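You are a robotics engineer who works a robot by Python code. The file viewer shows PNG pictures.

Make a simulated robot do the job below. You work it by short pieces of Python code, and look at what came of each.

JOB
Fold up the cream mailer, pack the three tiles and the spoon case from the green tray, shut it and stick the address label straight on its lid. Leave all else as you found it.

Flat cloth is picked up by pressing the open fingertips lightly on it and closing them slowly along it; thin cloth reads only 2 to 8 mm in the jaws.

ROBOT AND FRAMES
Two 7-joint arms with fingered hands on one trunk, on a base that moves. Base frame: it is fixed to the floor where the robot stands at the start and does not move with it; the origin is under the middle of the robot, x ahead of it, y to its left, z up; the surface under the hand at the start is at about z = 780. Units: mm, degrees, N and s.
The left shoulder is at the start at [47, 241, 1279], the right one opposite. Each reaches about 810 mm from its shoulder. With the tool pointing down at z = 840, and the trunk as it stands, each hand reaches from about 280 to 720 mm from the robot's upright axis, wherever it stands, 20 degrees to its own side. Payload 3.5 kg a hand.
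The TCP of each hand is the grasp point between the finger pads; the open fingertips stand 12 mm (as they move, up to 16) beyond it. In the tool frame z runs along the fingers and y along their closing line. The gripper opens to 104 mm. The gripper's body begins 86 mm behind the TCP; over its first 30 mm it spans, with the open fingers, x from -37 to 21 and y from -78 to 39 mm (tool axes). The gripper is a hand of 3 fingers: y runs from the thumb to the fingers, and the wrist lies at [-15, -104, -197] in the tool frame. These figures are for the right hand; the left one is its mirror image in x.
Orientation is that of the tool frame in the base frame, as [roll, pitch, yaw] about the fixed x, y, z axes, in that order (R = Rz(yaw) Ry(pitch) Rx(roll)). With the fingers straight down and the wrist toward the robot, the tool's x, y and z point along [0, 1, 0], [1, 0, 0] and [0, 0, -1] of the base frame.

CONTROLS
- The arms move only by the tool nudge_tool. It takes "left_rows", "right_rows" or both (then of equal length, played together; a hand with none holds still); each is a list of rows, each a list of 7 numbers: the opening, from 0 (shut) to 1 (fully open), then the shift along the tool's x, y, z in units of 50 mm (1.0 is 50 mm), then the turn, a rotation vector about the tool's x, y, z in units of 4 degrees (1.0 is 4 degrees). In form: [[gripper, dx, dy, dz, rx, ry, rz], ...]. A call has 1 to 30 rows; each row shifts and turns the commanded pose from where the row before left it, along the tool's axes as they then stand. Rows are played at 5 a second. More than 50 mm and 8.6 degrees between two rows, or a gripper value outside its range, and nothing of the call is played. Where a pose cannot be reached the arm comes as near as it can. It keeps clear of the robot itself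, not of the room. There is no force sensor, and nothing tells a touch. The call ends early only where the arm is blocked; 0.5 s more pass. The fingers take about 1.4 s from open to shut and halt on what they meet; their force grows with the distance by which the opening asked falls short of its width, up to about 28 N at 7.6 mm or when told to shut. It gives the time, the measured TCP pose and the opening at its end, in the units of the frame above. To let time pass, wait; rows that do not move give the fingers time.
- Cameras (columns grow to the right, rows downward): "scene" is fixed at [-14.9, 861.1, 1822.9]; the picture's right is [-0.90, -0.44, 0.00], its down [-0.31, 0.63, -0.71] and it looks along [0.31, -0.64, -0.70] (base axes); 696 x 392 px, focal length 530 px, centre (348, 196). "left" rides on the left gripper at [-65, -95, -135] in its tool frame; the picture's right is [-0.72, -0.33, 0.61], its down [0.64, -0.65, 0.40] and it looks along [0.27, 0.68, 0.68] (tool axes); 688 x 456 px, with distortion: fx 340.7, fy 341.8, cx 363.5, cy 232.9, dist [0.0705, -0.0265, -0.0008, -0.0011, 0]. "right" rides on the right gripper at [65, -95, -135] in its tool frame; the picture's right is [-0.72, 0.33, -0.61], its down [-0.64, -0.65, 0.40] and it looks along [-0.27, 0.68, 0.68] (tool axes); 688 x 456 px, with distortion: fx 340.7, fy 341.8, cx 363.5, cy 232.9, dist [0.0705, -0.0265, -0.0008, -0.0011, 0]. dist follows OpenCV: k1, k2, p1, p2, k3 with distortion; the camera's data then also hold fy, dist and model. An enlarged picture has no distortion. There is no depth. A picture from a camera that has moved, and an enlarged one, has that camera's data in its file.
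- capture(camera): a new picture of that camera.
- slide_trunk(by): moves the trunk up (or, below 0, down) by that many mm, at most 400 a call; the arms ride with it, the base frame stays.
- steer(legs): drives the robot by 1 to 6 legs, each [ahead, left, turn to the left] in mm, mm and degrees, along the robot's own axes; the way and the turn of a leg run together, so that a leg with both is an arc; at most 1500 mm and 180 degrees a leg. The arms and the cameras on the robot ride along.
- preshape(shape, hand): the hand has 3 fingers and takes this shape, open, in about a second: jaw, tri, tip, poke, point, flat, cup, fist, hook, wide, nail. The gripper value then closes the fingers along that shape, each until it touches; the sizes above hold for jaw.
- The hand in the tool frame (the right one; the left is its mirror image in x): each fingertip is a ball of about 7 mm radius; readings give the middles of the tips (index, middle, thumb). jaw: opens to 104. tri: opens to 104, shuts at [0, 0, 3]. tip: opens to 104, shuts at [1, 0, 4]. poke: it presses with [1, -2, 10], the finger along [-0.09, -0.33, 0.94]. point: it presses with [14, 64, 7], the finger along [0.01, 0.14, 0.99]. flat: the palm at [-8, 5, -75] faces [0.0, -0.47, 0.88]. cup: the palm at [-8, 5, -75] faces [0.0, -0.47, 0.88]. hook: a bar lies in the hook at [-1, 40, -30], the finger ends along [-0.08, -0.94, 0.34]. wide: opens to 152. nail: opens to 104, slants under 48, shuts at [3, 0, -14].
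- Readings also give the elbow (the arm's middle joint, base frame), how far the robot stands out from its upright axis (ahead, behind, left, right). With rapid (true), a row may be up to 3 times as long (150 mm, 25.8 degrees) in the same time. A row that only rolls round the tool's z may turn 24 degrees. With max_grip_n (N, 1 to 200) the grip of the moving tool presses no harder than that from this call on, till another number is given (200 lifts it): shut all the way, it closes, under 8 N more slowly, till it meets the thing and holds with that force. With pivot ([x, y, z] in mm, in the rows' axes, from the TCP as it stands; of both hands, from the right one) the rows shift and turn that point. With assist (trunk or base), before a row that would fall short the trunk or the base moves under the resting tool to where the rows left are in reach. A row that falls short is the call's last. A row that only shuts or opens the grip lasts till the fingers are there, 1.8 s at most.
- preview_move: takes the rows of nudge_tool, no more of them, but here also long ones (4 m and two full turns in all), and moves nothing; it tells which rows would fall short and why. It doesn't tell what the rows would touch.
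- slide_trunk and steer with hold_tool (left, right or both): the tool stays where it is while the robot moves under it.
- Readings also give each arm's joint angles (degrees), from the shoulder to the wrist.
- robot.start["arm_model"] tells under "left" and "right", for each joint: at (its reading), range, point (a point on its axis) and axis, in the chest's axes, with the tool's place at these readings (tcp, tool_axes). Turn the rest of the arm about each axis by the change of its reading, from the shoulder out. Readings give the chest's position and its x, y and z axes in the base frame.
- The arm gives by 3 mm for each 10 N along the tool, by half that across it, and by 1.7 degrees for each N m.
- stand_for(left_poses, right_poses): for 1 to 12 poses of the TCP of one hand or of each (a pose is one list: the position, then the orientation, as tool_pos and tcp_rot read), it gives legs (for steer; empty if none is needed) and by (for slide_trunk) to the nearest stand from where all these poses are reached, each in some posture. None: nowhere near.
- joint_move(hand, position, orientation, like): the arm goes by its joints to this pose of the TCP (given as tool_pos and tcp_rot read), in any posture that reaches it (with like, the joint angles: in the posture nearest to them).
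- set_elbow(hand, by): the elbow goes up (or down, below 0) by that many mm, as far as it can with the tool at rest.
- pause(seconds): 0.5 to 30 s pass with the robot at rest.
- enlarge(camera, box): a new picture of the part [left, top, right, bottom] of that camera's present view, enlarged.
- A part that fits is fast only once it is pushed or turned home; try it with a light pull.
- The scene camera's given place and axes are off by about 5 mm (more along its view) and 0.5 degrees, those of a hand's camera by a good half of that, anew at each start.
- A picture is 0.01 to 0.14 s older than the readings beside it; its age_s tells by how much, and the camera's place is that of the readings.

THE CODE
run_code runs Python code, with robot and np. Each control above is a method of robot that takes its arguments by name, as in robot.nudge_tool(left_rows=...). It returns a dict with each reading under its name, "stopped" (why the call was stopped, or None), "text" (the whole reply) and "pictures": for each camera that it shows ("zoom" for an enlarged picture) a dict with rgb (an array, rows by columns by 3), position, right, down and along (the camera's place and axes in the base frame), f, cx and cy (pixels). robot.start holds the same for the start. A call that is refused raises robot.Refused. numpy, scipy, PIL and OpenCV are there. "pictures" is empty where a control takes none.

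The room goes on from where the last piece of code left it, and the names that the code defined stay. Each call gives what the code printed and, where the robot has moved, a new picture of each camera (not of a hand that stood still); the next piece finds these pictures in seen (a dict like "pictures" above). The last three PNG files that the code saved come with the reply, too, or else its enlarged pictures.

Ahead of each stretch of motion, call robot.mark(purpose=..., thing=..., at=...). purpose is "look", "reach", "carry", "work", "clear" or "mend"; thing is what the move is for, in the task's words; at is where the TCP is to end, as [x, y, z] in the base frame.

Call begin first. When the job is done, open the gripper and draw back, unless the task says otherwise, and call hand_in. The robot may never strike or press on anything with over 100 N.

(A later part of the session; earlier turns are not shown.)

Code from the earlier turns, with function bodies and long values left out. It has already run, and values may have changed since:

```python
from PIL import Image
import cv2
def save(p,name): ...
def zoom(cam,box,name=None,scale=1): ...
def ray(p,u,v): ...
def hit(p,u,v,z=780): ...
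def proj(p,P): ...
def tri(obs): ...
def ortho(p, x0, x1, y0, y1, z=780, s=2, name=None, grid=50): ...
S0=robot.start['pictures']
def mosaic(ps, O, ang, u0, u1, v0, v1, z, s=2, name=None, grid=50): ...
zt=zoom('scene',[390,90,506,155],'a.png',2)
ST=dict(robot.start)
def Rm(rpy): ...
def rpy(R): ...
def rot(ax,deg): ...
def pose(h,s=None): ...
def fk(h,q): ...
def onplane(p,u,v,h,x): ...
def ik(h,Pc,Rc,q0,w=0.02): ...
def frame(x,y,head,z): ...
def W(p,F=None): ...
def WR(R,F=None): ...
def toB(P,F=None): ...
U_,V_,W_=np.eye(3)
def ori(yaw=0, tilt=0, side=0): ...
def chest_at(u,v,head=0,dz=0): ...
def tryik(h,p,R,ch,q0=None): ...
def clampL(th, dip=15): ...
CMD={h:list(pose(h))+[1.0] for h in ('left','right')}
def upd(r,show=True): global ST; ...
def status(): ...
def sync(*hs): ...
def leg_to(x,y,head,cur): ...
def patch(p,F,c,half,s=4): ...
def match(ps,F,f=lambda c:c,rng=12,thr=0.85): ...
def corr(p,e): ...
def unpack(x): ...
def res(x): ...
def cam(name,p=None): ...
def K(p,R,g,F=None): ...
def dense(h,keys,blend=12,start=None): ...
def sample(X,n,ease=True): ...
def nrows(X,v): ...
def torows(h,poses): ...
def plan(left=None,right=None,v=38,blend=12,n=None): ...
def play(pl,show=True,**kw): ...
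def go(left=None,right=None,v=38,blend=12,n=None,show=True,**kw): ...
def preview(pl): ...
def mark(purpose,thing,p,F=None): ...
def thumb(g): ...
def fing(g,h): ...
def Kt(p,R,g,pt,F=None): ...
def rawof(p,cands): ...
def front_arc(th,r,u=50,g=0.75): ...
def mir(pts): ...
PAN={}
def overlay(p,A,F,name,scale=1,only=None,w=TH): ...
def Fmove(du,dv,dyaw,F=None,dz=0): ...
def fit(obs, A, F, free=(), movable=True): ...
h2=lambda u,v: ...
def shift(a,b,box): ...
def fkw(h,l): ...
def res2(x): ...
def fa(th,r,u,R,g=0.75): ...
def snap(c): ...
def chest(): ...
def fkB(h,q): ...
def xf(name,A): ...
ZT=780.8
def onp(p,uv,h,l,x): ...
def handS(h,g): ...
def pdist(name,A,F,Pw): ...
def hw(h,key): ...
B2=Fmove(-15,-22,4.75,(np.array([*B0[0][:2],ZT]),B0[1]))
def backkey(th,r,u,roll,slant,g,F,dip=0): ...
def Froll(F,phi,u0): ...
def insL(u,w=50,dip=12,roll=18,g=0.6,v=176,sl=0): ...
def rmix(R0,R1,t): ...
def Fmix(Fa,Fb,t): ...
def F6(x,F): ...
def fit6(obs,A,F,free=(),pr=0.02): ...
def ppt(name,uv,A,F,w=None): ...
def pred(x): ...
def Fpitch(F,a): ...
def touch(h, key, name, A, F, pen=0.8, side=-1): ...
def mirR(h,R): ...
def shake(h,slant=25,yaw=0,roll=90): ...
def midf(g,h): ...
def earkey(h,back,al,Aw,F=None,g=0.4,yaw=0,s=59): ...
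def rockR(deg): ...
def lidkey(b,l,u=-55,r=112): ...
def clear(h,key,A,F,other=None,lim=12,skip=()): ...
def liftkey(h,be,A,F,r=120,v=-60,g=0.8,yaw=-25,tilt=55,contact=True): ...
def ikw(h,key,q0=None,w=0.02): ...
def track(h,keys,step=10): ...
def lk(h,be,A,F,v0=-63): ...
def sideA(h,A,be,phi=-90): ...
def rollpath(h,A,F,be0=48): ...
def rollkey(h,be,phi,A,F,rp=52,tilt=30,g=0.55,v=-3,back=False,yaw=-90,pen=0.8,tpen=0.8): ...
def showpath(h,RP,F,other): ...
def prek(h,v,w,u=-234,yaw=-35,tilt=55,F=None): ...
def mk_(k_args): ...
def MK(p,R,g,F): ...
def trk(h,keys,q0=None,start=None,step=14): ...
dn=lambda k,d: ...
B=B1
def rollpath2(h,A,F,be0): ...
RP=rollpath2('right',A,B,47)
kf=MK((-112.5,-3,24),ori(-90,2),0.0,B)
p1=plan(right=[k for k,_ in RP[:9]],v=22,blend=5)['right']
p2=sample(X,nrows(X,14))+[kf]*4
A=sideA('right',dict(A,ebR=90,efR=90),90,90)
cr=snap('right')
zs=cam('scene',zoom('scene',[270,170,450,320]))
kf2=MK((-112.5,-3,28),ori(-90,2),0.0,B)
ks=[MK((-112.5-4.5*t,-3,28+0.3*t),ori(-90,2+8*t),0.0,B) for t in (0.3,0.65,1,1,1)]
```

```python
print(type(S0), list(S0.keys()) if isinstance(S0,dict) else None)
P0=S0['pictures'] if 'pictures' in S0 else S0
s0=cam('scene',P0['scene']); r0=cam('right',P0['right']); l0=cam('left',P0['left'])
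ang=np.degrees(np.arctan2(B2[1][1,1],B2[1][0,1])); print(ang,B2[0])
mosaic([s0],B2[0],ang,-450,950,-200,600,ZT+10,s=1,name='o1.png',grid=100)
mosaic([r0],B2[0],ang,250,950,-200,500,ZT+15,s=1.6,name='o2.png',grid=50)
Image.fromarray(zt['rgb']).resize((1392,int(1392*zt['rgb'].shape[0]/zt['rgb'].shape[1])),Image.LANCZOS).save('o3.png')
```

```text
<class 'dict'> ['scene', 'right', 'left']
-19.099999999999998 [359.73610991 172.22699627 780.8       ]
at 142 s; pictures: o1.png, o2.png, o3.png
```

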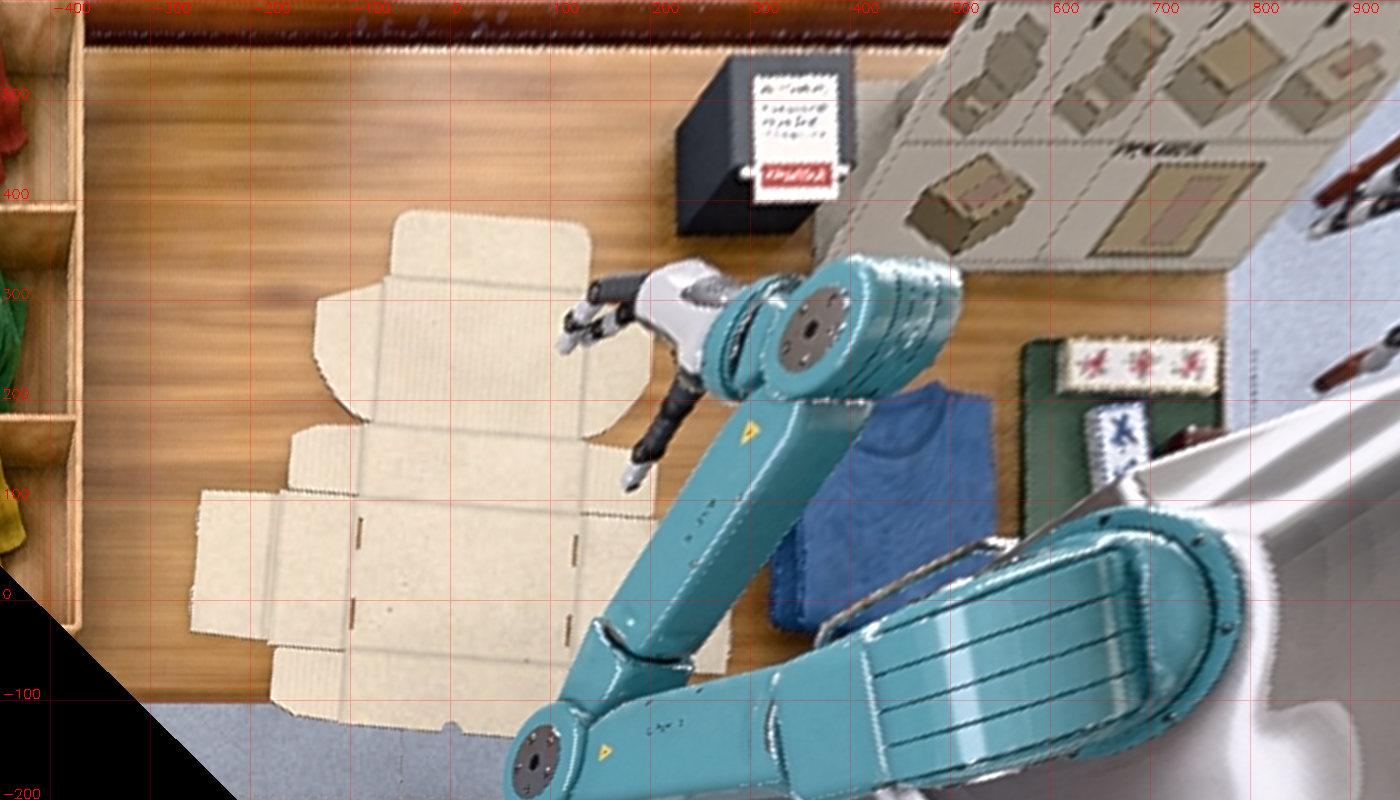

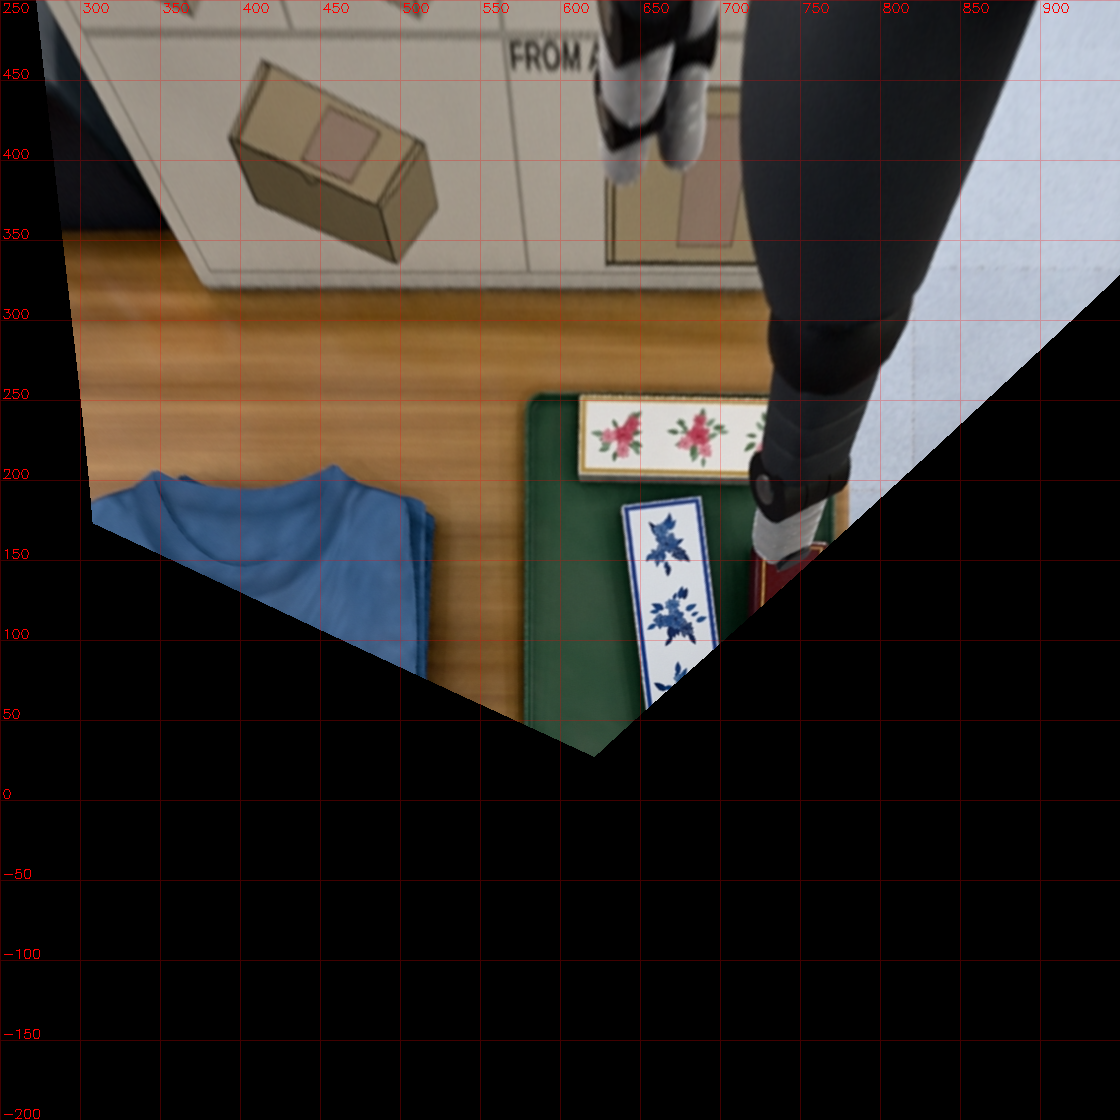

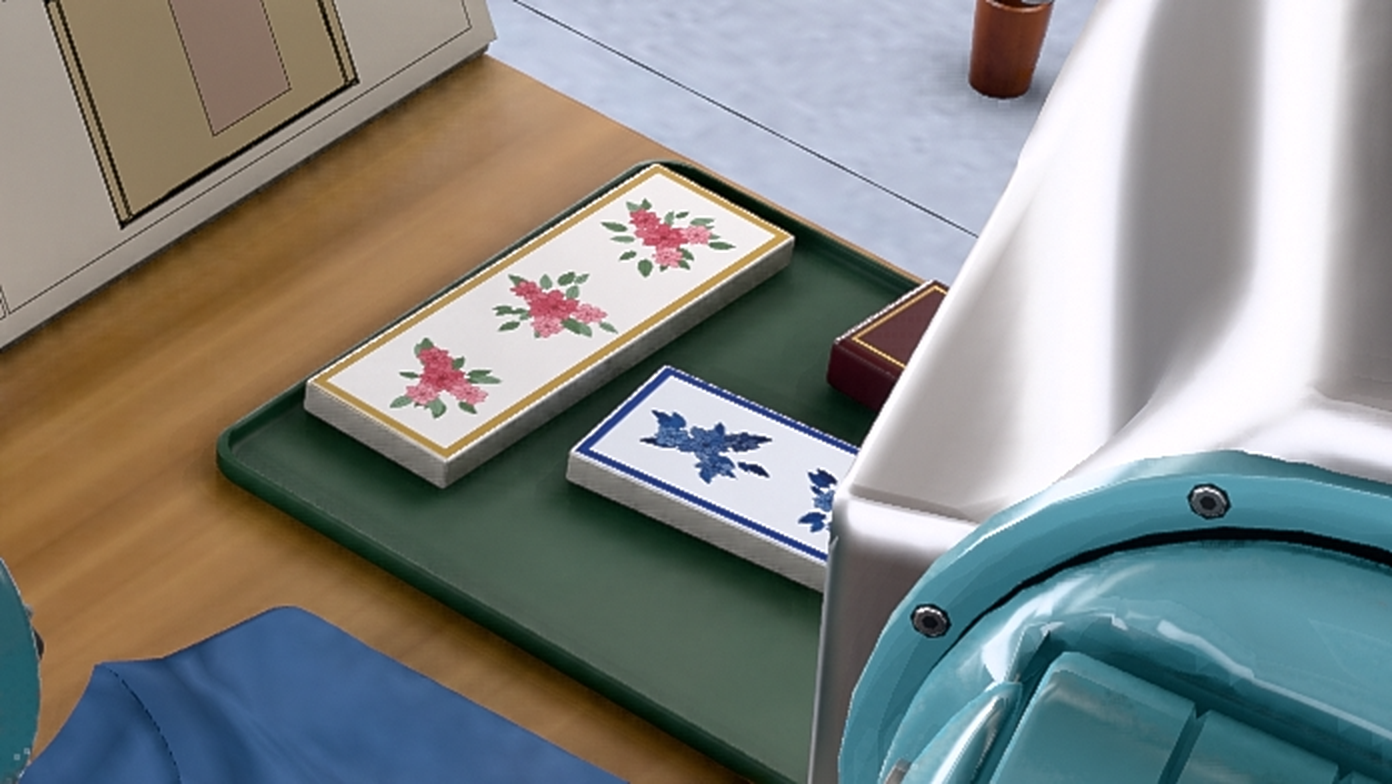

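```python
rx=ST['robot x, y, heading']; c0,C0=chest(); Rz0=rot(W_,rx[2]); crel=Rz0.T@(c0-np.array([rx[0],rx[1],0])); Crel=Rz0.T@C0
def standB2(u,v,yaw=0): p=W((u,v,0),B2); return (p[0],p[1],-19.1+yaw)
def ikat(h,key,st,q0):
    Rz=rot(W_,st[2]); c=np.array([st[0],st[1],0])+Rz@crel; C=Rz@Crel
    return ik(h,C.T@(key[0]-c),C.T@key[1],q0,0.02)
q0=[20,25,-35,90,30,-70,10]
for su,sv,yaw in [(230,-310,0),(270,-310,0),(270,-290,0),(300,-290,0),(250,-300,-10)]:
    st=standB2(su,sv,yaw); out=[]
    for n,k in [('pink',K((688,225,14),ori(0,0),0.7,B2)),('blue',K((675,110,14),ori(95,0),0.7,B2)),('case',K((745,90,18),ori(90,0),0.7,B2)),('green',K((680,-30,14),ori(0,0),0.7,B2)),('box',K((100,70,20),ori(0,0),0.6,B2)),('boxup',K((100,50,130),ori(0,0),0.6,B2)),('lab',K((290,350,85),ori(20,75),0.3,B2))]:
        q,e,a=ikat('right',k,st,q0); out.append(f'{n}:{e:.0f}/q2 {q[1]:.0f}/q4 {q[3]:.0f}')
    print(su,sv,yaw,out)
```

```text
230 -310 0 ['pink:0/q2 39/q4 60', 'blue:0/q2 36/q4 28', 'case:7/q2 41/q4 11', 'green:0/q2 34/q4 109', 'box:0/q2 -17/q4 70', 'boxup:0/q2 -17/q4 91', 'lab:24/q2 -7/q4 11']
270 -310 0 ['pink:0/q2 37/q4 67', 'blue:0/q2 36/q4 46', 'case:0/q2 40/q4 32', 'green:0/q2 32/q4 114', 'box:0/q2 -22/q4 57', 'boxup:0/q2 -22/q4 81', 'lab:29/q2 -11/q4 11']
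270 -290 0 ['pink:0/q2 39/q4 73', 'blue:0/q2 38/q4 54', 'case:0/q2 42/q4 43', 'green:0/q2 31/q4 116', 'box:0/q2 -22/q4 61', 'boxup:0/q2 -22/q4 84', 'lab:21/q2 -11/q4 11']
300 -290 0 ['pink:0/q2 37/q4 77', 'blue:0/q2 38/q4 61', 'case:0/q2 42/q4 54', 'green:0/q2 28/q4 120', 'box:9/q2 -22/q4 58', 'boxup:4/q2 -22/q4 77', 'lab:25/q2 -13/q4 11']
250 -300 -10 ['pink:0/q2 27/q4 52', 'blue:2/q2 22/q4 12', 'case:10/q2 30/q4 11', 'green:0/q2 44/q4 109', 'box:5/q2 -22/q4 60', 'boxup:0/q2 -22/q4 80', 'lab:41/q2 -15/q4 11']
at 142 s; pictures: none, as the robot has not moved
```

```python
print(zt['rgb'].shape, zt.get('f'))
ztc=cam('scene',zt) if 'corr' not in zt else zt
sc=1392/zt['rgb'].shape[1]; hp=lambda u,v:((u+.5)/sc-.5,(v+.5)/sc-.5)
def vheight(p,bot,top,z0):
    P=hit(p,*bot,z0); o,d=ray(p,*top); t=((P-o)[:2]@d[:2])/(d[:2]@d[:2]); return (o+t*d)[2]-z0,toB(P,B2).round(1)
print('pink',vheight(ztc,hp(443,489),hp(444,461),ZT+3),vheight(ztc,hp(305,411),hp(307,381),ZT+3),vheight(ztc,hp(792,262),hp(794,238),ZT+3))
print('blue',vheight(ztc,hp(567,481),hp(570,452),ZT+3))
print('case',vheight(ztc,hp(827,385),hp(832,342),ZT+3))
for n,pts,z in [('pink',[(307,381),(444,461),(794,238),(659,164)],17),('blue',[(570,452),(667,366)],17),('case',[(832,342),(935,281)],25)]:
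    Q=[toB(hit(ztc,*hp(*p),ZT+z),B2) for p in pts]; print(n,np.round(Q,1).tolist(),[round(float(np.linalg.norm(Q[i]-Q[i-1])),1) for i in range(len(Q))])
Image.fromarray(r0['rgb'][250:456,250:600]).resize((1400,824),Image.LANCZOS).save('o1.png')
```

```text
(392, 696, 3) 3177.8
pink (np.float64(9.216043521788379), array([613.8, 207.9,   3. ])) (np.float64(9.973793895968129), array([614. , 256.3,   3. ])) (np.float64(7.986795472559606), array([764.2, 205.7,   3. ]))
blue (np.float64(9.597027637402107), array([640.3, 186.9,   3. ]))
case (np.float64(14.2177749789671), array([724.8, 164.1,   3. ]))
pink [[609.4, 253.3, 17.0], [608.1, 204.9, 17.0], [756.4, 201.6, 17.0], [758.1, 249.9, 17.0]] [148.7, 48.5, 148.3, 48.3]
blue [[635.1, 183.9, 17.0], [684.0, 189.5, 17.0]] [49.2, 49.2]
case [[714.9, 159.1, 25.0], [757.6, 156.3, 25.0]] [42.8, 42.8]
at 142 s; pictures: o1.png
```

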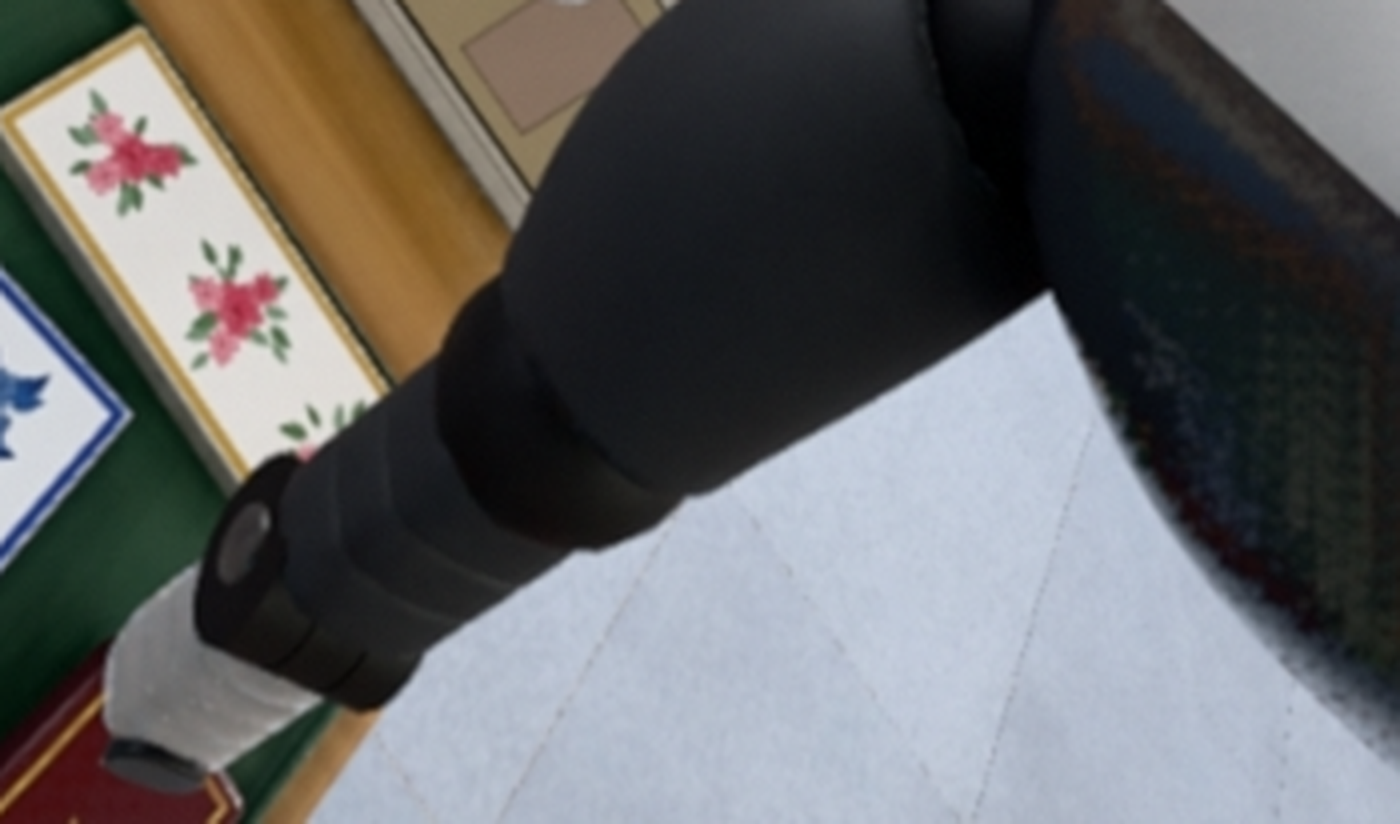

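```python
def fakecam(h,key):
    P,R=key[0],key[1]; s=1 if h=='right' else -1
    return dict(position=P+R@np.array([65*s,-95,-135.]),right=R@np.array([-0.72,0.33*s,-0.61*s]),down=R@np.array([-0.64*s,-0.65,0.40]),along=R@np.array([-0.27*s,0.68,0.68]),f=340.7,fy=341.8,cx=363.5,cy=232.9,dist=[0.0705,-0.0265,-0.0008,-0.0011,0])
base=r0['rgb']; ims=[]
for p,yaw,t in [((660,-60,170),0,0),((690,-90,170),0,-10),((700,-40,170),-15,0),((720,0,170),30,0)]:
    c=fakecam('right',K(p,ori(yaw,t),0.7,B2)); im=(base*0.6).astype(np.uint8).copy()
    for poly,col in [([(577,-70),(775,-70),(775,258),(577,258)],(0,255,0)),([(612,204),(762,204),(762,253),(612,253)],(255,150,150)),([(637,184),(686,190),(705,41),(656,35)],(80,80,255)),([(717,160),(760,157),(752,30),(709,33)],(255,0,0)),([(600,-55),(750,-55),(750,-5),(600,-5)],(255,255,0))]:
        uv=np.array([proj(c,W((*q,12),B2)) for q in poly]); cv2.polylines(im,[uv.astype(np.int32)],True,col,2)
    ims.append(im)
Image.fromarray(np.vstack([np.hstack(ims[:2]),np.hstack(ims[2:])])).save('o1.png')
```

```text
at 142 s; pictures: o1.png
```

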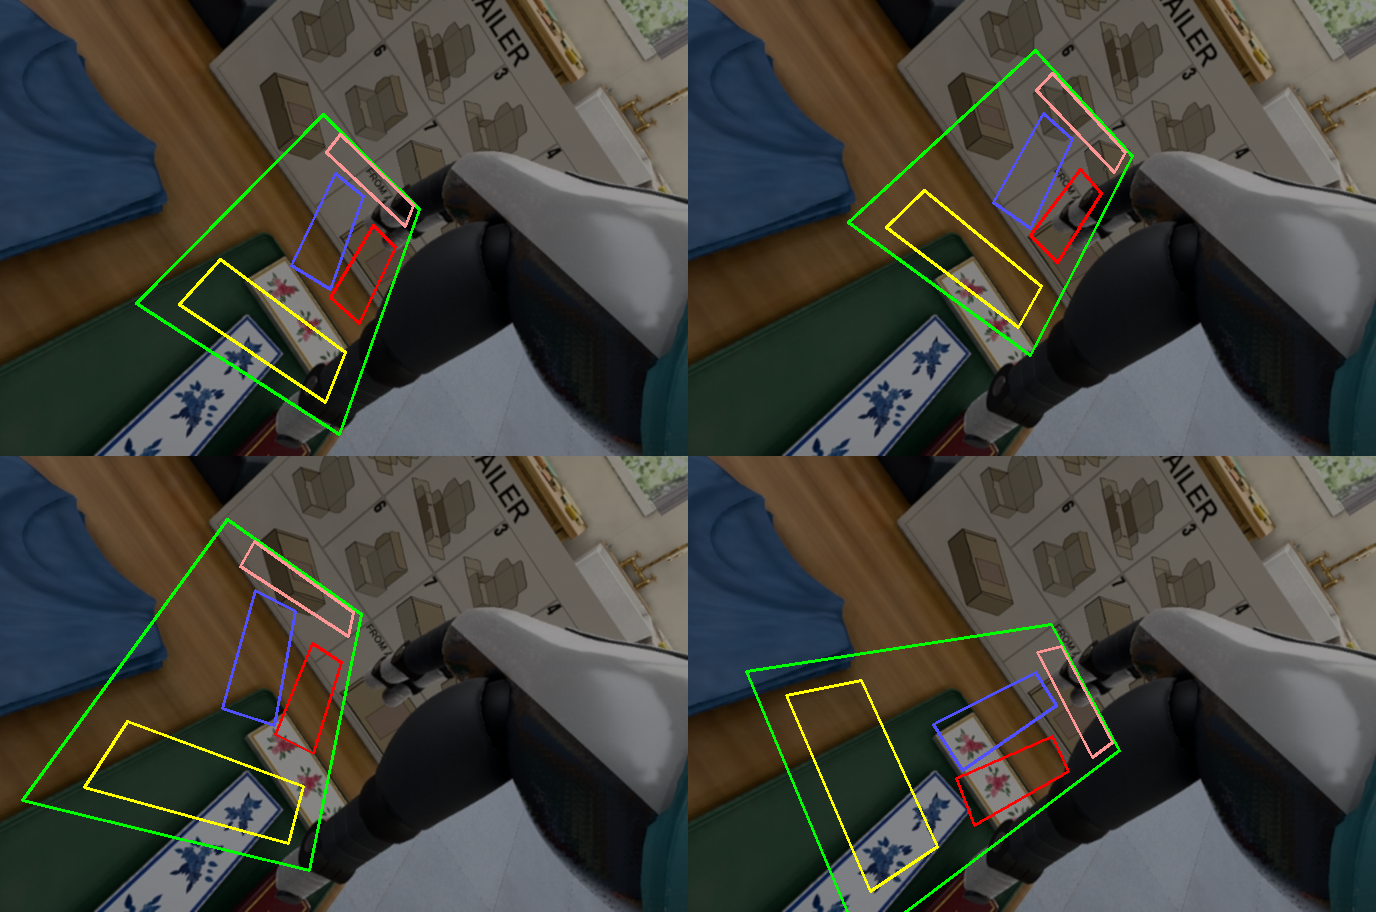

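```python
Bp=Fmove(120,60,0,B2)
stN=standB2(250,-290,0); rx=ST['robot x, y, heading']
def pre(key):   # pose now that becomes key after the drive
    Q=rot(W_,rx[2]-stN[2]); return (np.array([rx[0],rx[1],0])+Q@(key[0]-np.array([stN[0],stN[1],0])),Q@key[1],key[2])
Lpark=pre(K((-70,40,200),ori(-80,0),0.7,B2)); Rview=pre(K((690,-20,165),ori(5,0),0.7,B2))
print(toB(Lpark[0],B2).round(),toB(Rview[0],B2).round())
Lk_=[K((-39,-8,60),ori(-92,0),0.75,B),K((-45,-12,118),ori(-92,0),0.72,B),Lpark]
pL=plan(left=Lk_,v=34,blend=12)['left']
R0_=MK((-112.5,-2,26),ori(-90,3),0.0,B); R1_=MK((-112.5,-2,26.5),ori(-90,3),0.0,Bp)
pR=plan(right=[R0_],n=3)['right']+[R0_]; X=dense('right',[R1_],0,start=R0_); pR+=sample(X,11)
n=max(len(pL),len(pR)); pL+=[pL[-1]]*(n-len(pL)); pR+=[pR[-1]]*(n-len(pR)); print(n)
for a,b in zip(pL,pR):
    s=np.clip(np.linalg.norm(b[0]-R0_[0])/np.linalg.norm(R1_[0]-R0_[0]),0,1); Rr=rmix(B[1],Bp[1],s); F=(b[0]-Rr@np.array([112.5,-2,26]),Rr)
    print(round(s,2),toB(a[0],F).round(),clear('left',a,A,F,b,lim=15,skip=('efL','ebL')),'|',clear('right',b,A,F,lim=25,skip=PAN))
preview({'left':pL,'right':pR})
Rout=[MK((-112.5,-2,30),ori(-90,3),0.4,Bp),MK((-114,-4,110),ori(-88,2),0.5,Bp),MK((-190,-50,160),ori(-55,-5),0.6,Bp),Rview]
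Q=trk('right',[R0_,R1_]+Rout); print(Q[::5].round(),Q[-1].round())
```

```text
[-282.  -72.  200.] [ 470. -192.  165.]
15
0.02 [-39.  -8.  11.] ftip-base:-2 ttip-base:-2 ftip-TABLE:2 ttip-TABLE:3 fing-base:5 thumb-base:8 fing-TABLE:10 thumb-inL:10 ttip-inL:12 thumb-TABLE:13 | ttip-TABLE:16 ftip-TABLE:18 fing-TABLE:23 thumb-TABLE:24
0.01 [-39.  -8.  36.] thumb-inL:11 ttip-inL:13 | ftip-TABLE:16 ttip-TABLE:16 fing-TABLE:22 thumb-TABLE:24
0.0 [-40.  -9.  68.] thumb-inL:12 ttip-inL:13 thumb-spineL:14 | ftip-TABLE:15 ttip-TABLE:15 fing-TABLE:21 thumb-TABLE:24
0.0 [-43. -11.  99.]  | ftip-TABLE:15 ttip-TABLE:15 fing-TABLE:21 thumb-TABLE:24
0.03 [-60. -19. 122.]  | ftip-TABLE:15 ttip-TABLE:15 fing-TABLE:21 thumb-TABLE:24
0.11 [-98. -38. 134.]  | ftip-TABLE:15 ttip-TABLE:15 fing-TABLE:21 thumb-TABLE:24
0.22 [-141.  -57.  145.]  | ftip-TABLE:15 ttip-TABLE:15 fing-TABLE:21 thumb-TABLE:24
0.33 [-185.  -74.  156.]  | ttip-TABLE:15 ftip-TABLE:16 fing-TABLE:21 thumb-TABLE:24
0.44 [-229.  -91.  167.]  | ttip-TABLE:15 ftip-TABLE:16 fing-TABLE:21 thumb-TABLE:24
0.56 [-275. -105.  178.]  | ttip-TABLE:15 ftip-TABLE:16 fing-TABLE:21 thumb-TABLE:24
0.67 [-320. -118.  189.]  | ttip-TABLE:15 ftip-TABLE:16 fing-TABLE:21 thumb-TABLE:24
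0.78 [-359. -127.  197.]  | ttip-TABLE:15 ftip-TABLE:16 fing-TABLE:21 thumb-TABLE:24
0.89 [-384. -131.  200.]  | ftip-TABLE:16 ttip-TABLE:16 fing-TABLE:21 thumb-TABLE:24
0.97 [-398. -132.  200.]  | ftip-TABLE:16 ttip-TABLE:16 fing-TABLE:21 thumb-TABLE:24
1.0 [-402. -132.  199.]  | ftip-TABLE:16 ttip-TABLE:16 fing-TABLE:21 thumb-TABLE:24
15 every row is in reach
left fingertips at the last pose, as now bent (base frame): [[367.0, 417.0, 978.0], [384.0, 414.0, 979.0], [395.0, 507.0, 979.0]]
right fingertips at the last pose, as now bent (base frame): [[329.0, -52.0, 804.0], [353.0, -59.0, 806.0], [331.0, -72.0, 806.0]]
[[ 40.  31. -66.  87.  79. -46. -52.   0.   0.]
 [ 44.  30. -65.  79.  83. -53. -59.   0.   0.]
 [ 48.  29. -61.  64.  93. -61. -78.   0.   0.]
 [ 53.  25. -59.  47.  98. -69. -93.   0.   0.]
 [ 54.  32. -59.  61.  97. -70. -81.   0.   0.]
 [ 54.  41. -58.  77.  94. -67. -64.   0.   0.]
 [ 52.  51. -57.  91.  88. -62. -45.   0.   0.]
 [ 49.  60. -56. 102.  82. -58. -26.   0.   0.]
 [ 40.  76. -55. 115.  76. -45.  -9.   0.   0.]
 [ 33.  92. -59. 125.  65. -30.  12.   0.   0.]
 [ 39. 105. -76. 130.  40. -20.  44.   0.   0.]] [ 53. 113. -95. 133.  25. -18.  61.   0.   0.]
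at 142 s; pictures: scene
```

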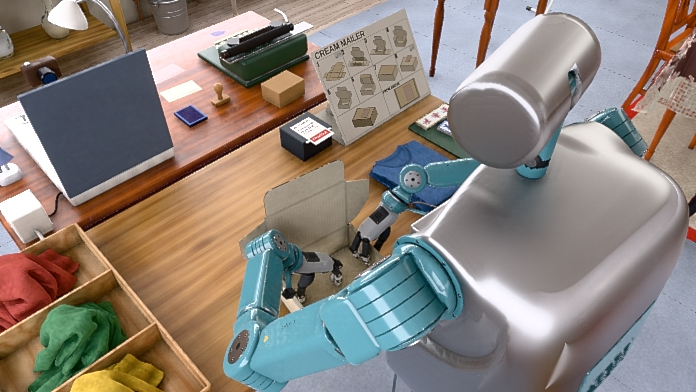

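```python
mark('carry','cream mailer',(112.5,-2,26.5),Bp)
r=play({'left':pL,'right':pR})
cl=snap('left'); cr=snap('right'); zs=cam('scene',zoom('scene',[270,130,450,300]))
overlay(zs,A,Bp,'o1.png',2); overlay(cl,A,Bp,'o2.png',2); overlay(cr,A,Bp,'o3.png',2,w=0)
```

```text
left B [-246.9  -99.9  200. ] err [1.5 0.9 0. ] rerr [ 0.2  0.1 -0.1] w 74.2 q [17, 86, -30, 118, 111, -56, -63] tips [[-4.9, 43.6, 3.3], [10.5, 43.9, 4.2], [0.2, -44.3, 3.7]]
right B [239.  109.9  27. ] err [-0.1 -0.4  0.5] rerr [-0.2  0.1  0.1] w 9.4 q [53, 25, -59, 46, 98, -69, -93] tips [[3.1, 11.5, 3.6], [-10.3, 9.8, 0.6], [2.1, -6.3, 0.7]]
t 145.4 chest [  98. -376.  499.]
at 145 s; pictures: scene, right, left, o1.png, o2.png, o3.png
```

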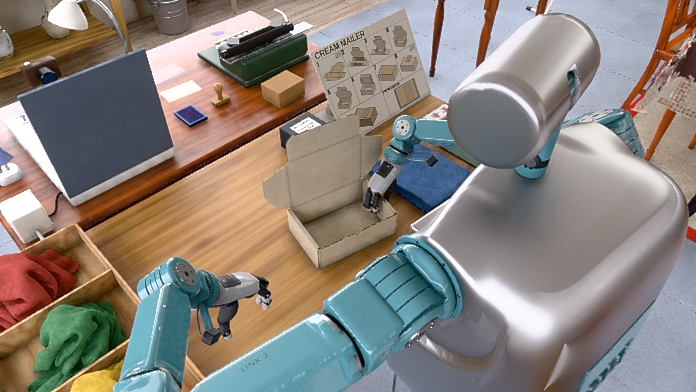

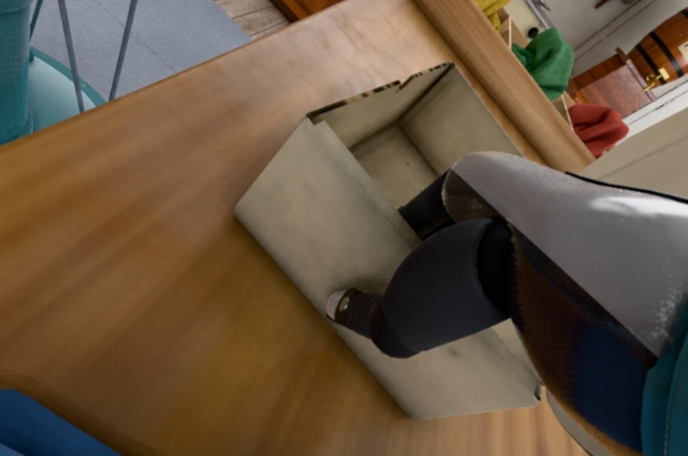

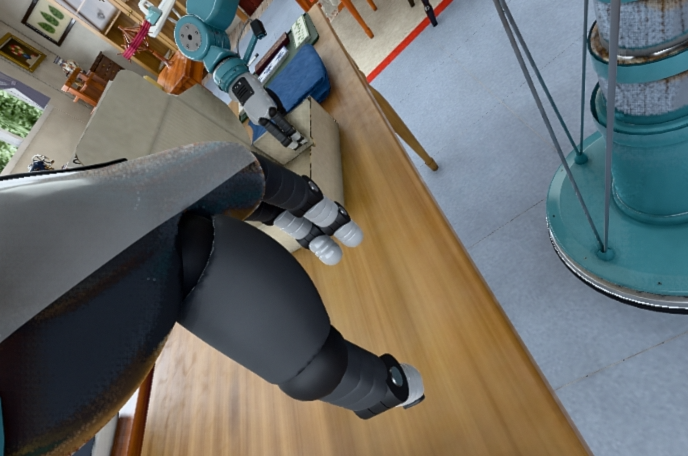

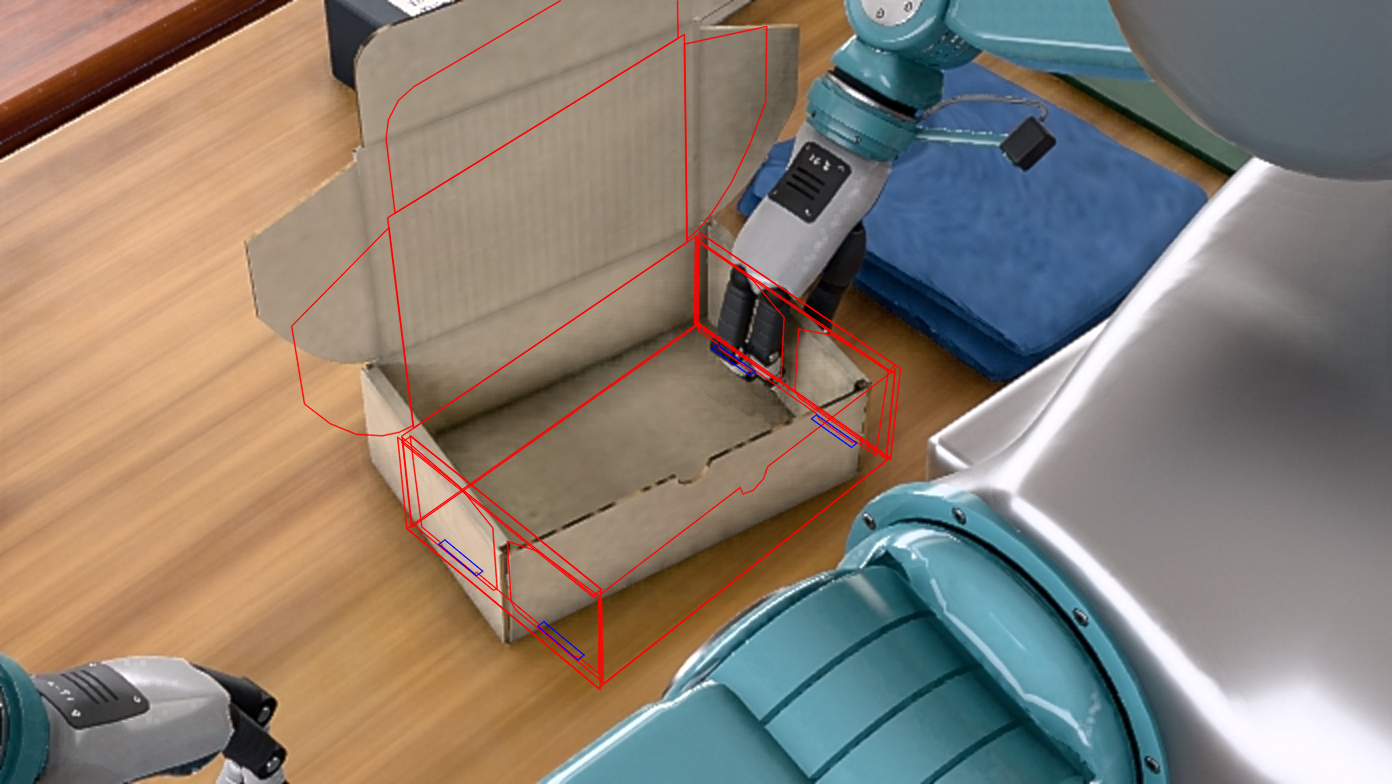

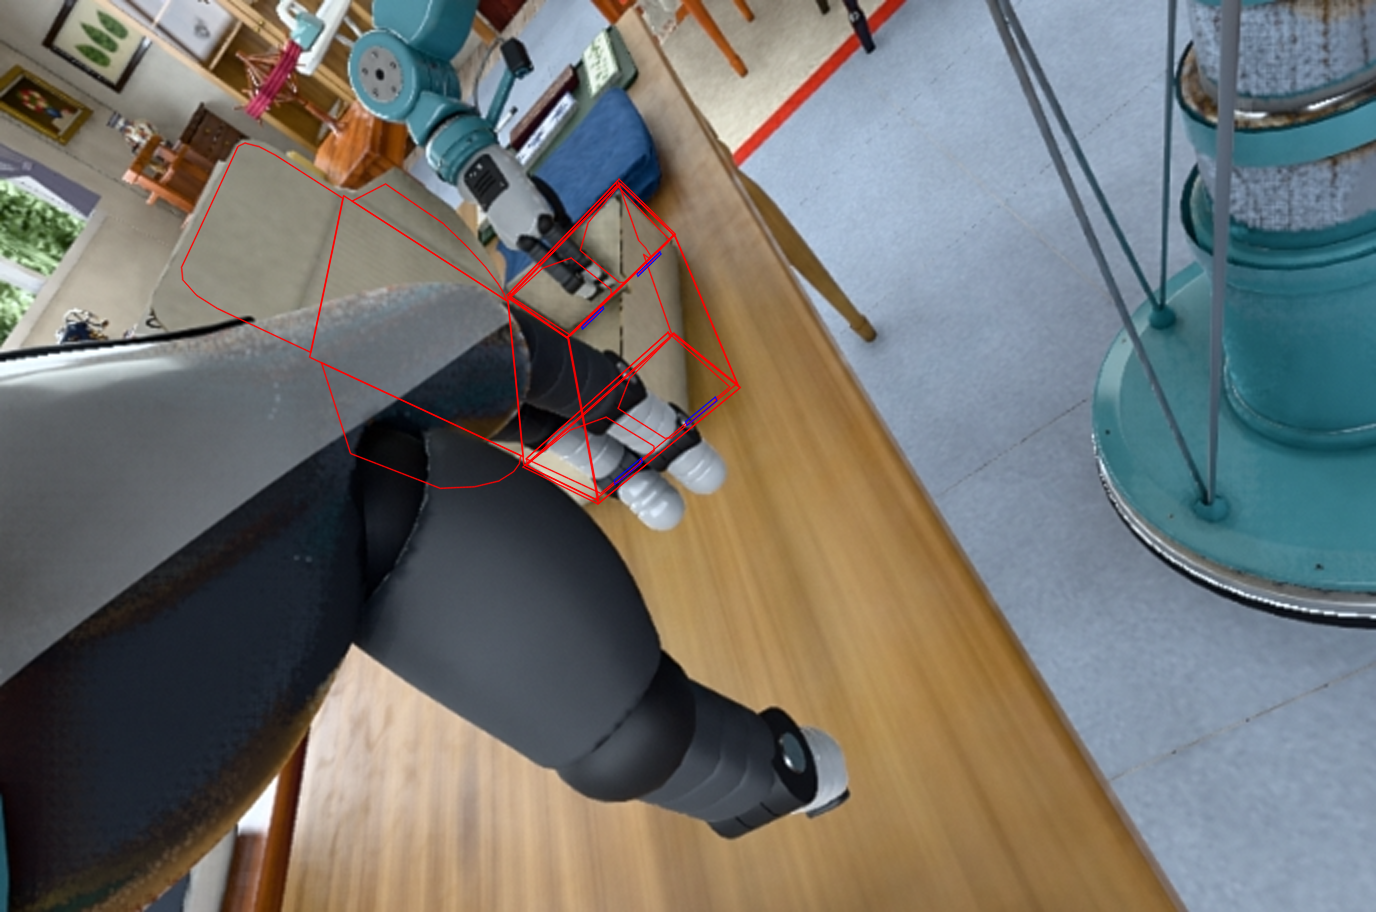

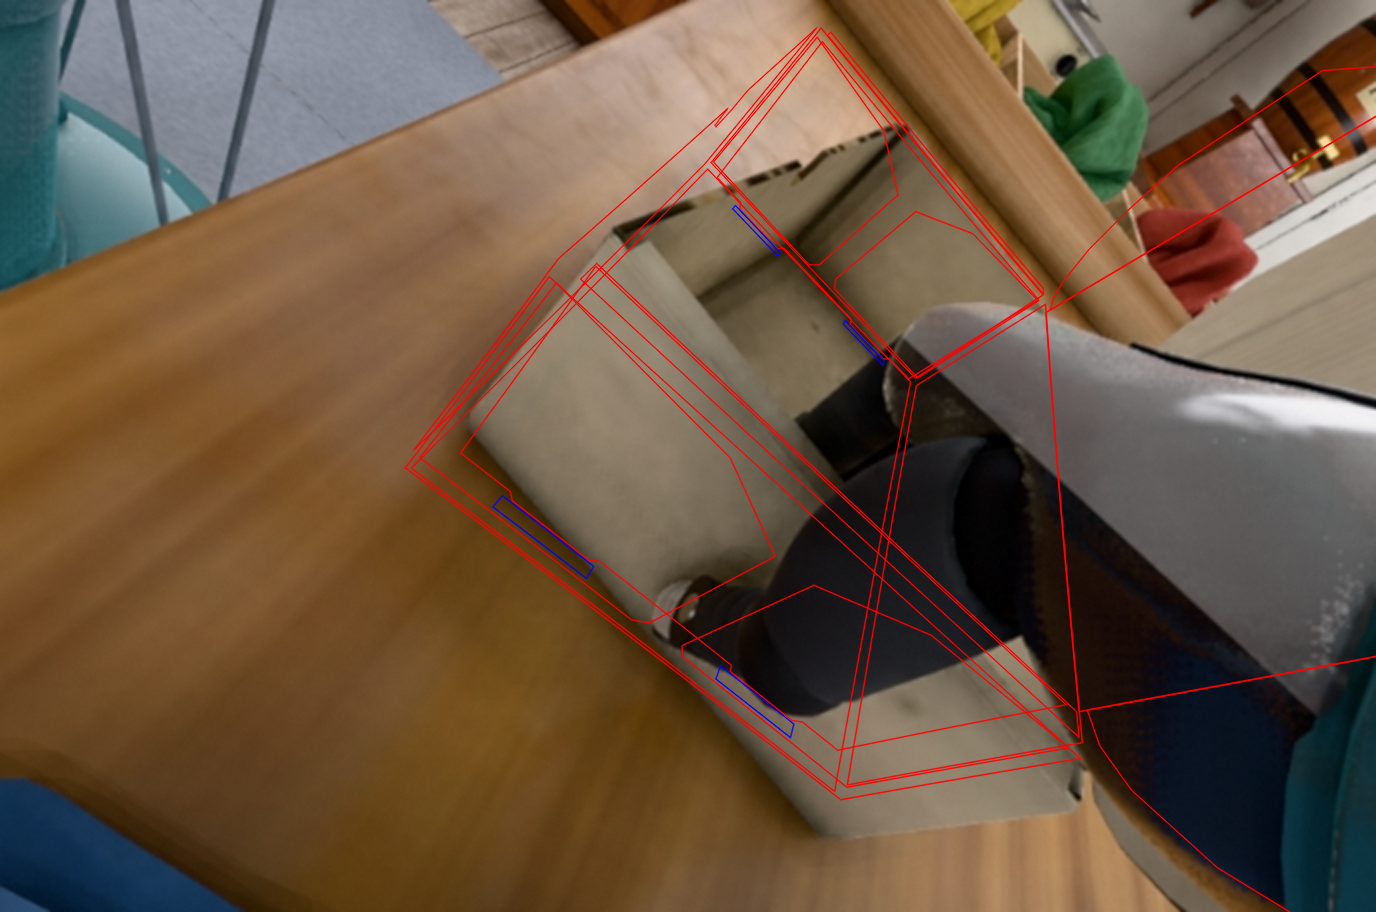

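```python
obs=[(zs,'flapL',(-169.8,270.8),h2(246,243)),(zs,'flapR',(169.8,270.8),h2(798,27)),(zs,'front',(-112.8,-151.45),h2(508,547),1.6),(zs,'base',(-115.8,-77.5),h2(505,641),0),(zs,'front',(112.8,-151.45),h2(864,384),1.6),(zs,'back',(-112.8,150.95),h2(367,366),1.6),
(cr,'front',(112.8,-151.45),h2(618,228),1.6),(cr,'front',(-112.8,-151.45),h2(900,126),1.6),(cr,'back',(112.8,150.95),h2(1077,790),1.6)]
A1,B1=fit(obs,A,Bp,free=('lid',))
dy=np.degrees(np.arctan2(*(Bp[1].T@B1[1])[[1,0],0])); print(dy,toB(B1[0],B2).round())
P,R,g=CMD['right']; kt=(P,rot(W_,-dy)@R,0.0)
Rout=[(P+[0,0,2],kt[1],0.4),MK((-114,-6,110),ori(-100,2),0.5,Bp),MK((-190,-50,160),ori(-55,-5),0.6,Bp),Rview]
Q=trk('right',[kt]); print(Q[-1].round()); preview(plan(right=[kt],n=5))
for ys,ts in [(-55,-5),(-40,-15),(-60,10),(-30,-20)]:
    Rout[2]=MK((-190,-70,160),ori(ys,ts),0.6,Bp); Q=trk('right',[kt]+Rout); print(ys,ts,Q[-1].round())
```

```text
shift [ -0.5  26.8 -13. ] {'lid': np.float64(-1.7)} res mm [1.1 1.3 3.1 4.3 2.  1.  2.1 4.2 2.1]
-13.049161359982424 [119.  87.   0.]
[  59.   16.  -61.   27.   99.  -79. -111.    0.    0.]
5 every row is in reach
right fingertips at the last pose, as now bent (base frame): [[337.0, -54.0, 804.0], [349.0, -58.0, 806.0], [336.0, -73.0, 806.0]]
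-55 -5 [ 53. 113. -95. 133.  24. -19.  61.   0.   0.]
-40 -15 [ 51. 113. -93. 133.  22. -18.  64.   0.   0.]
-60 10 [ 57. 113. -98. 133.  28. -19.  57.   0.   0.]
-30 -20 [ 51. 113. -93. 133.  22. -18.  64.   0.   0.]
at 145 s; pictures: scene
```

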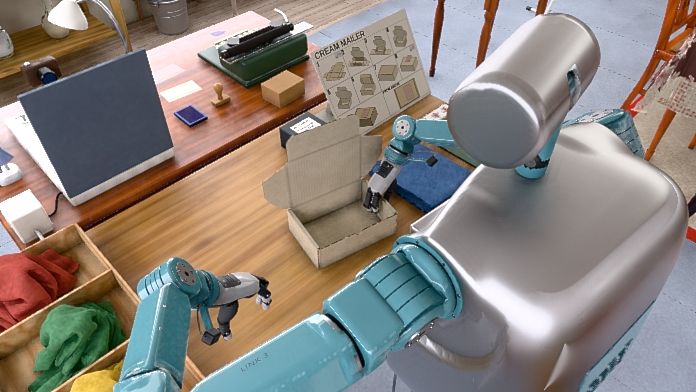

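```python
stN=standB2(258,-302,0); Rview=pre(K((690,-10,165),ori(5,0),0.7,B2))
kt=(P,rot(W_,13.5)@R,0.0)
mark('carry','cream mailer',toB(P,Bp),Bp)
play(plan(right=[kt],n=5),False)
mark('clear','cream mailer',toB(Rview[0],Bp),Bp)
p0=[(P+[0,0,1.5],rot(W_,9)@R,0.2),(P+[0,0,4],rot(W_,4)@R,0.4)]
X=dense('right',[MK((-114,-4,112),ori(-90,0),0.5,Bp),MK((-200,-80,160),ori(-45,-10),0.6,Bp),Rview],14,start=p0[-1]); pR=p0+sample(X,nrows(X,38))
for b in pR[:8]: print(toB(b[0],Bp).round(),clear('right',b,A,Bp,lim=9,skip=('efR','ebR')))
preview({'right':pR})
r=play({'right':pR})
zs=cam('scene',zoom('scene',[270,130,450,300])); overlay(zs,A,Bp,'o1.png',2)
```

```text
[112.  -2.  28.] ftip-inR:4 ttip-sideR:5 fing-inR:8
[112.  -2.  30.] 
[113.  -2.  39.] 
[113.  -3.  66.] 
[115.  -4. 101.] 
[124. -13. 117.] 
[137. -24. 125.] 
[151. -36. 132.] 
19 every row is in reach
right fingertips at the last pose, as now bent (base frame): [[60.0, -215.0, 941.0], [52.0, -225.0, 944.0], [43.0, -207.0, 944.0]]
left B [-247.2  -99.7  199.8] err [ 1.2  1.1 -0.2] rerr [ 0.2  0.1 -0.1] w 74.2 q [17, 85, -30, 118, 111, -56, -63] tips [[-4.9, 43.6, 3.3], [10.5, 43.9, 4.2], [0.2, -44.3, 3.7]]
right B [504.3 -75.8 162.9] err [ 0.1  1.2 -2.1] rerr [0.  0.  0.1] w 75.1 q [43, 109, -84, 131, 22, -21, 68] tips [[6.3, 43.1, 3.8], [-11.2, 43.0, 3.4], [0.0, -44.7, 2.7]]
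t 151.9 chest [  97. -376.  499.]
at 152 s; pictures: scene, right, o1.png
```

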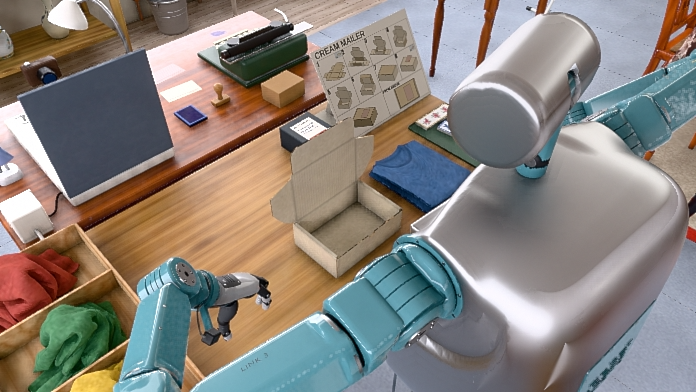

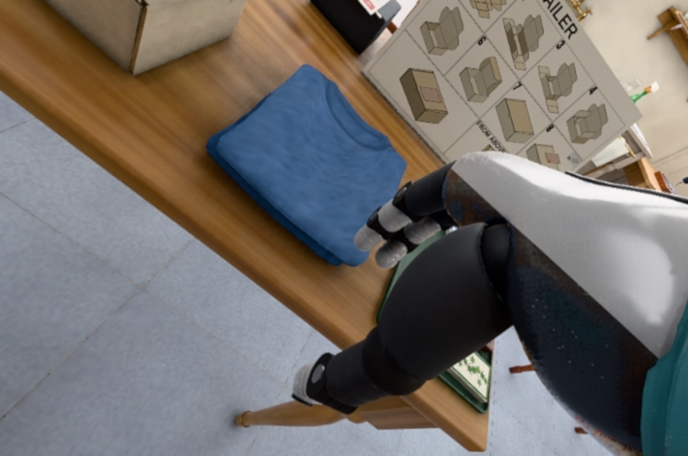

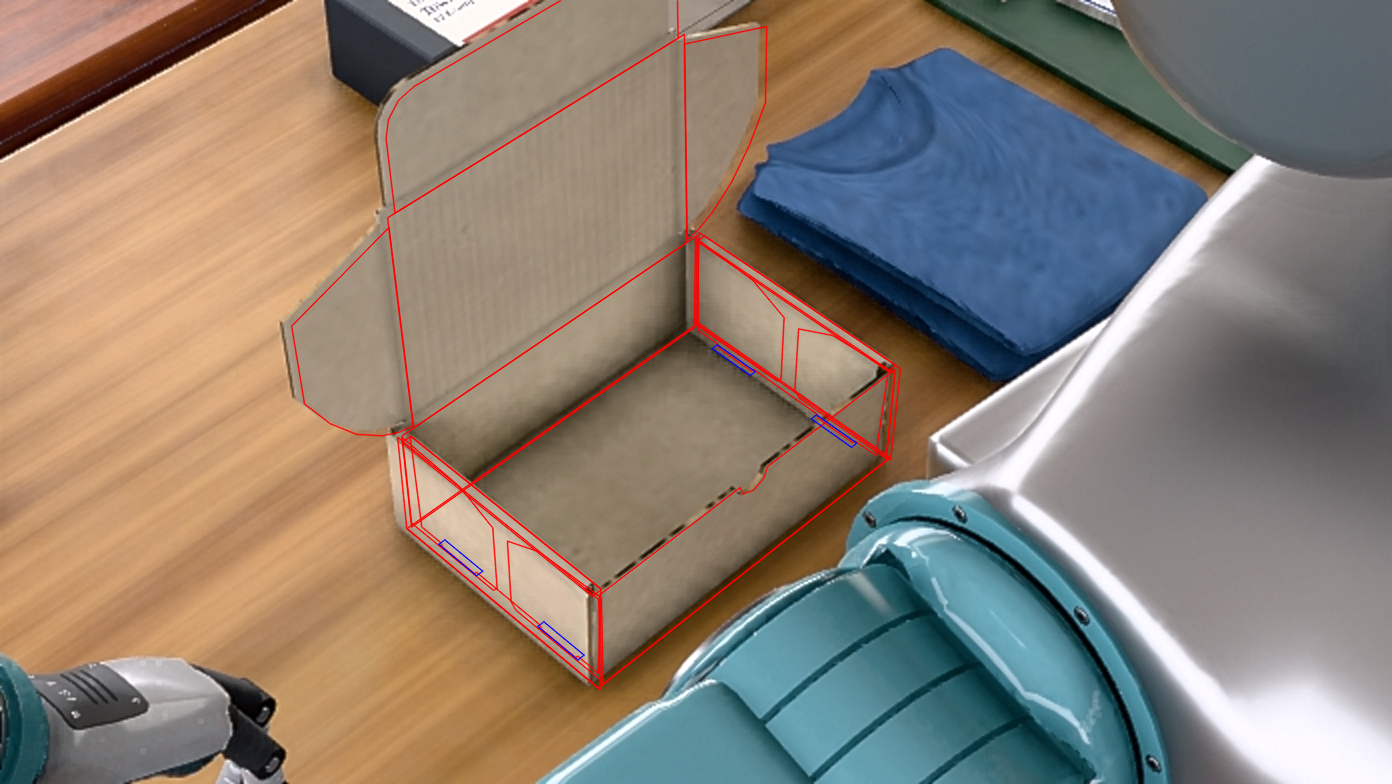

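```python
cr=snap('right')
obs=[(zs,'flapL',(-169.8,270.8),h2(284,323)),(zs,'flapR',(169.8,270.8),h2(757,25)),(zs,'front',(-112.8,-151.45),h2(595,589),1.6),(zs,'front',(112.8,-151.45),h2(885,368),1.6),(zs,'back',(-112.8,150.95),h2(396,431),1.6),(zs,'front',(10.5,-151.45),h2(764,465),1.6),(zs,'front',(-10.5,-151.45),h2(735,489),1.6),(cr,'base',(115.8,-77.5),(133,75),0)]
A1,B=fit(obs,A,Bp,free=('lid',)); A=dict(A,lid=float(A1['lid']))
print('leg foot',toB(hit(cr,240,421,0),B2).round())
rx=ST['robot x, y, heading']; leg=leg_to(*stN,rx); print(leg)
mark('reach','tiles in the green tray',(690,-10,165),B2)
r=robot.steer(legs=[leg]); upd(r,False); sync(); status(); print(ST['robot x, y, heading'],stN)
cr=snap('right'); cl=snap('left'); save(cr,'o1.png') if False else None
zt1=cam('right',zoom('right',[40,60,440,456],'o1.png',2)); cr1=cr
```

```text
shift [-1.8  4.7  0.3] {'lid': np.float64(-1.2)} res mm [0.9 0.7 2.1 1.7 2.5 1.8 2.2 4.7]
leg foot [ 742.  -43. -781.]
[134.04035934675625, -242.2456338248942, 4.5]
left B [-180.5  -36.1  200.4] err [0. 0. 0.] rerr [0. 0. 0.] w 74.2 q [17, 85, -30, 118, 111, -56, -63] tips [[-4.9, 43.6, 3.3], [10.5, 43.9, 4.2], [0.2, -44.3, 3.7]]
right B [570.8 -78.  164.8] err [0. 0. 0.] rerr [0. 0. 0.] w 75.1 q [43, 109, -84, 131, 22, -21, 68] tips [[6.3, 43.1, 3.8], [-11.2, 43.0, 3.4], [0.0, -44.7, 2.7]]
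t 154.4 chest [ 139. -341.  499.]
[-6.9, 25.0, -19.3] (np.float64(-10.060679501410675), np.float64(27.24998242291761), -19.1)
at 154 s; pictures: scene, right, left, o1.png
```

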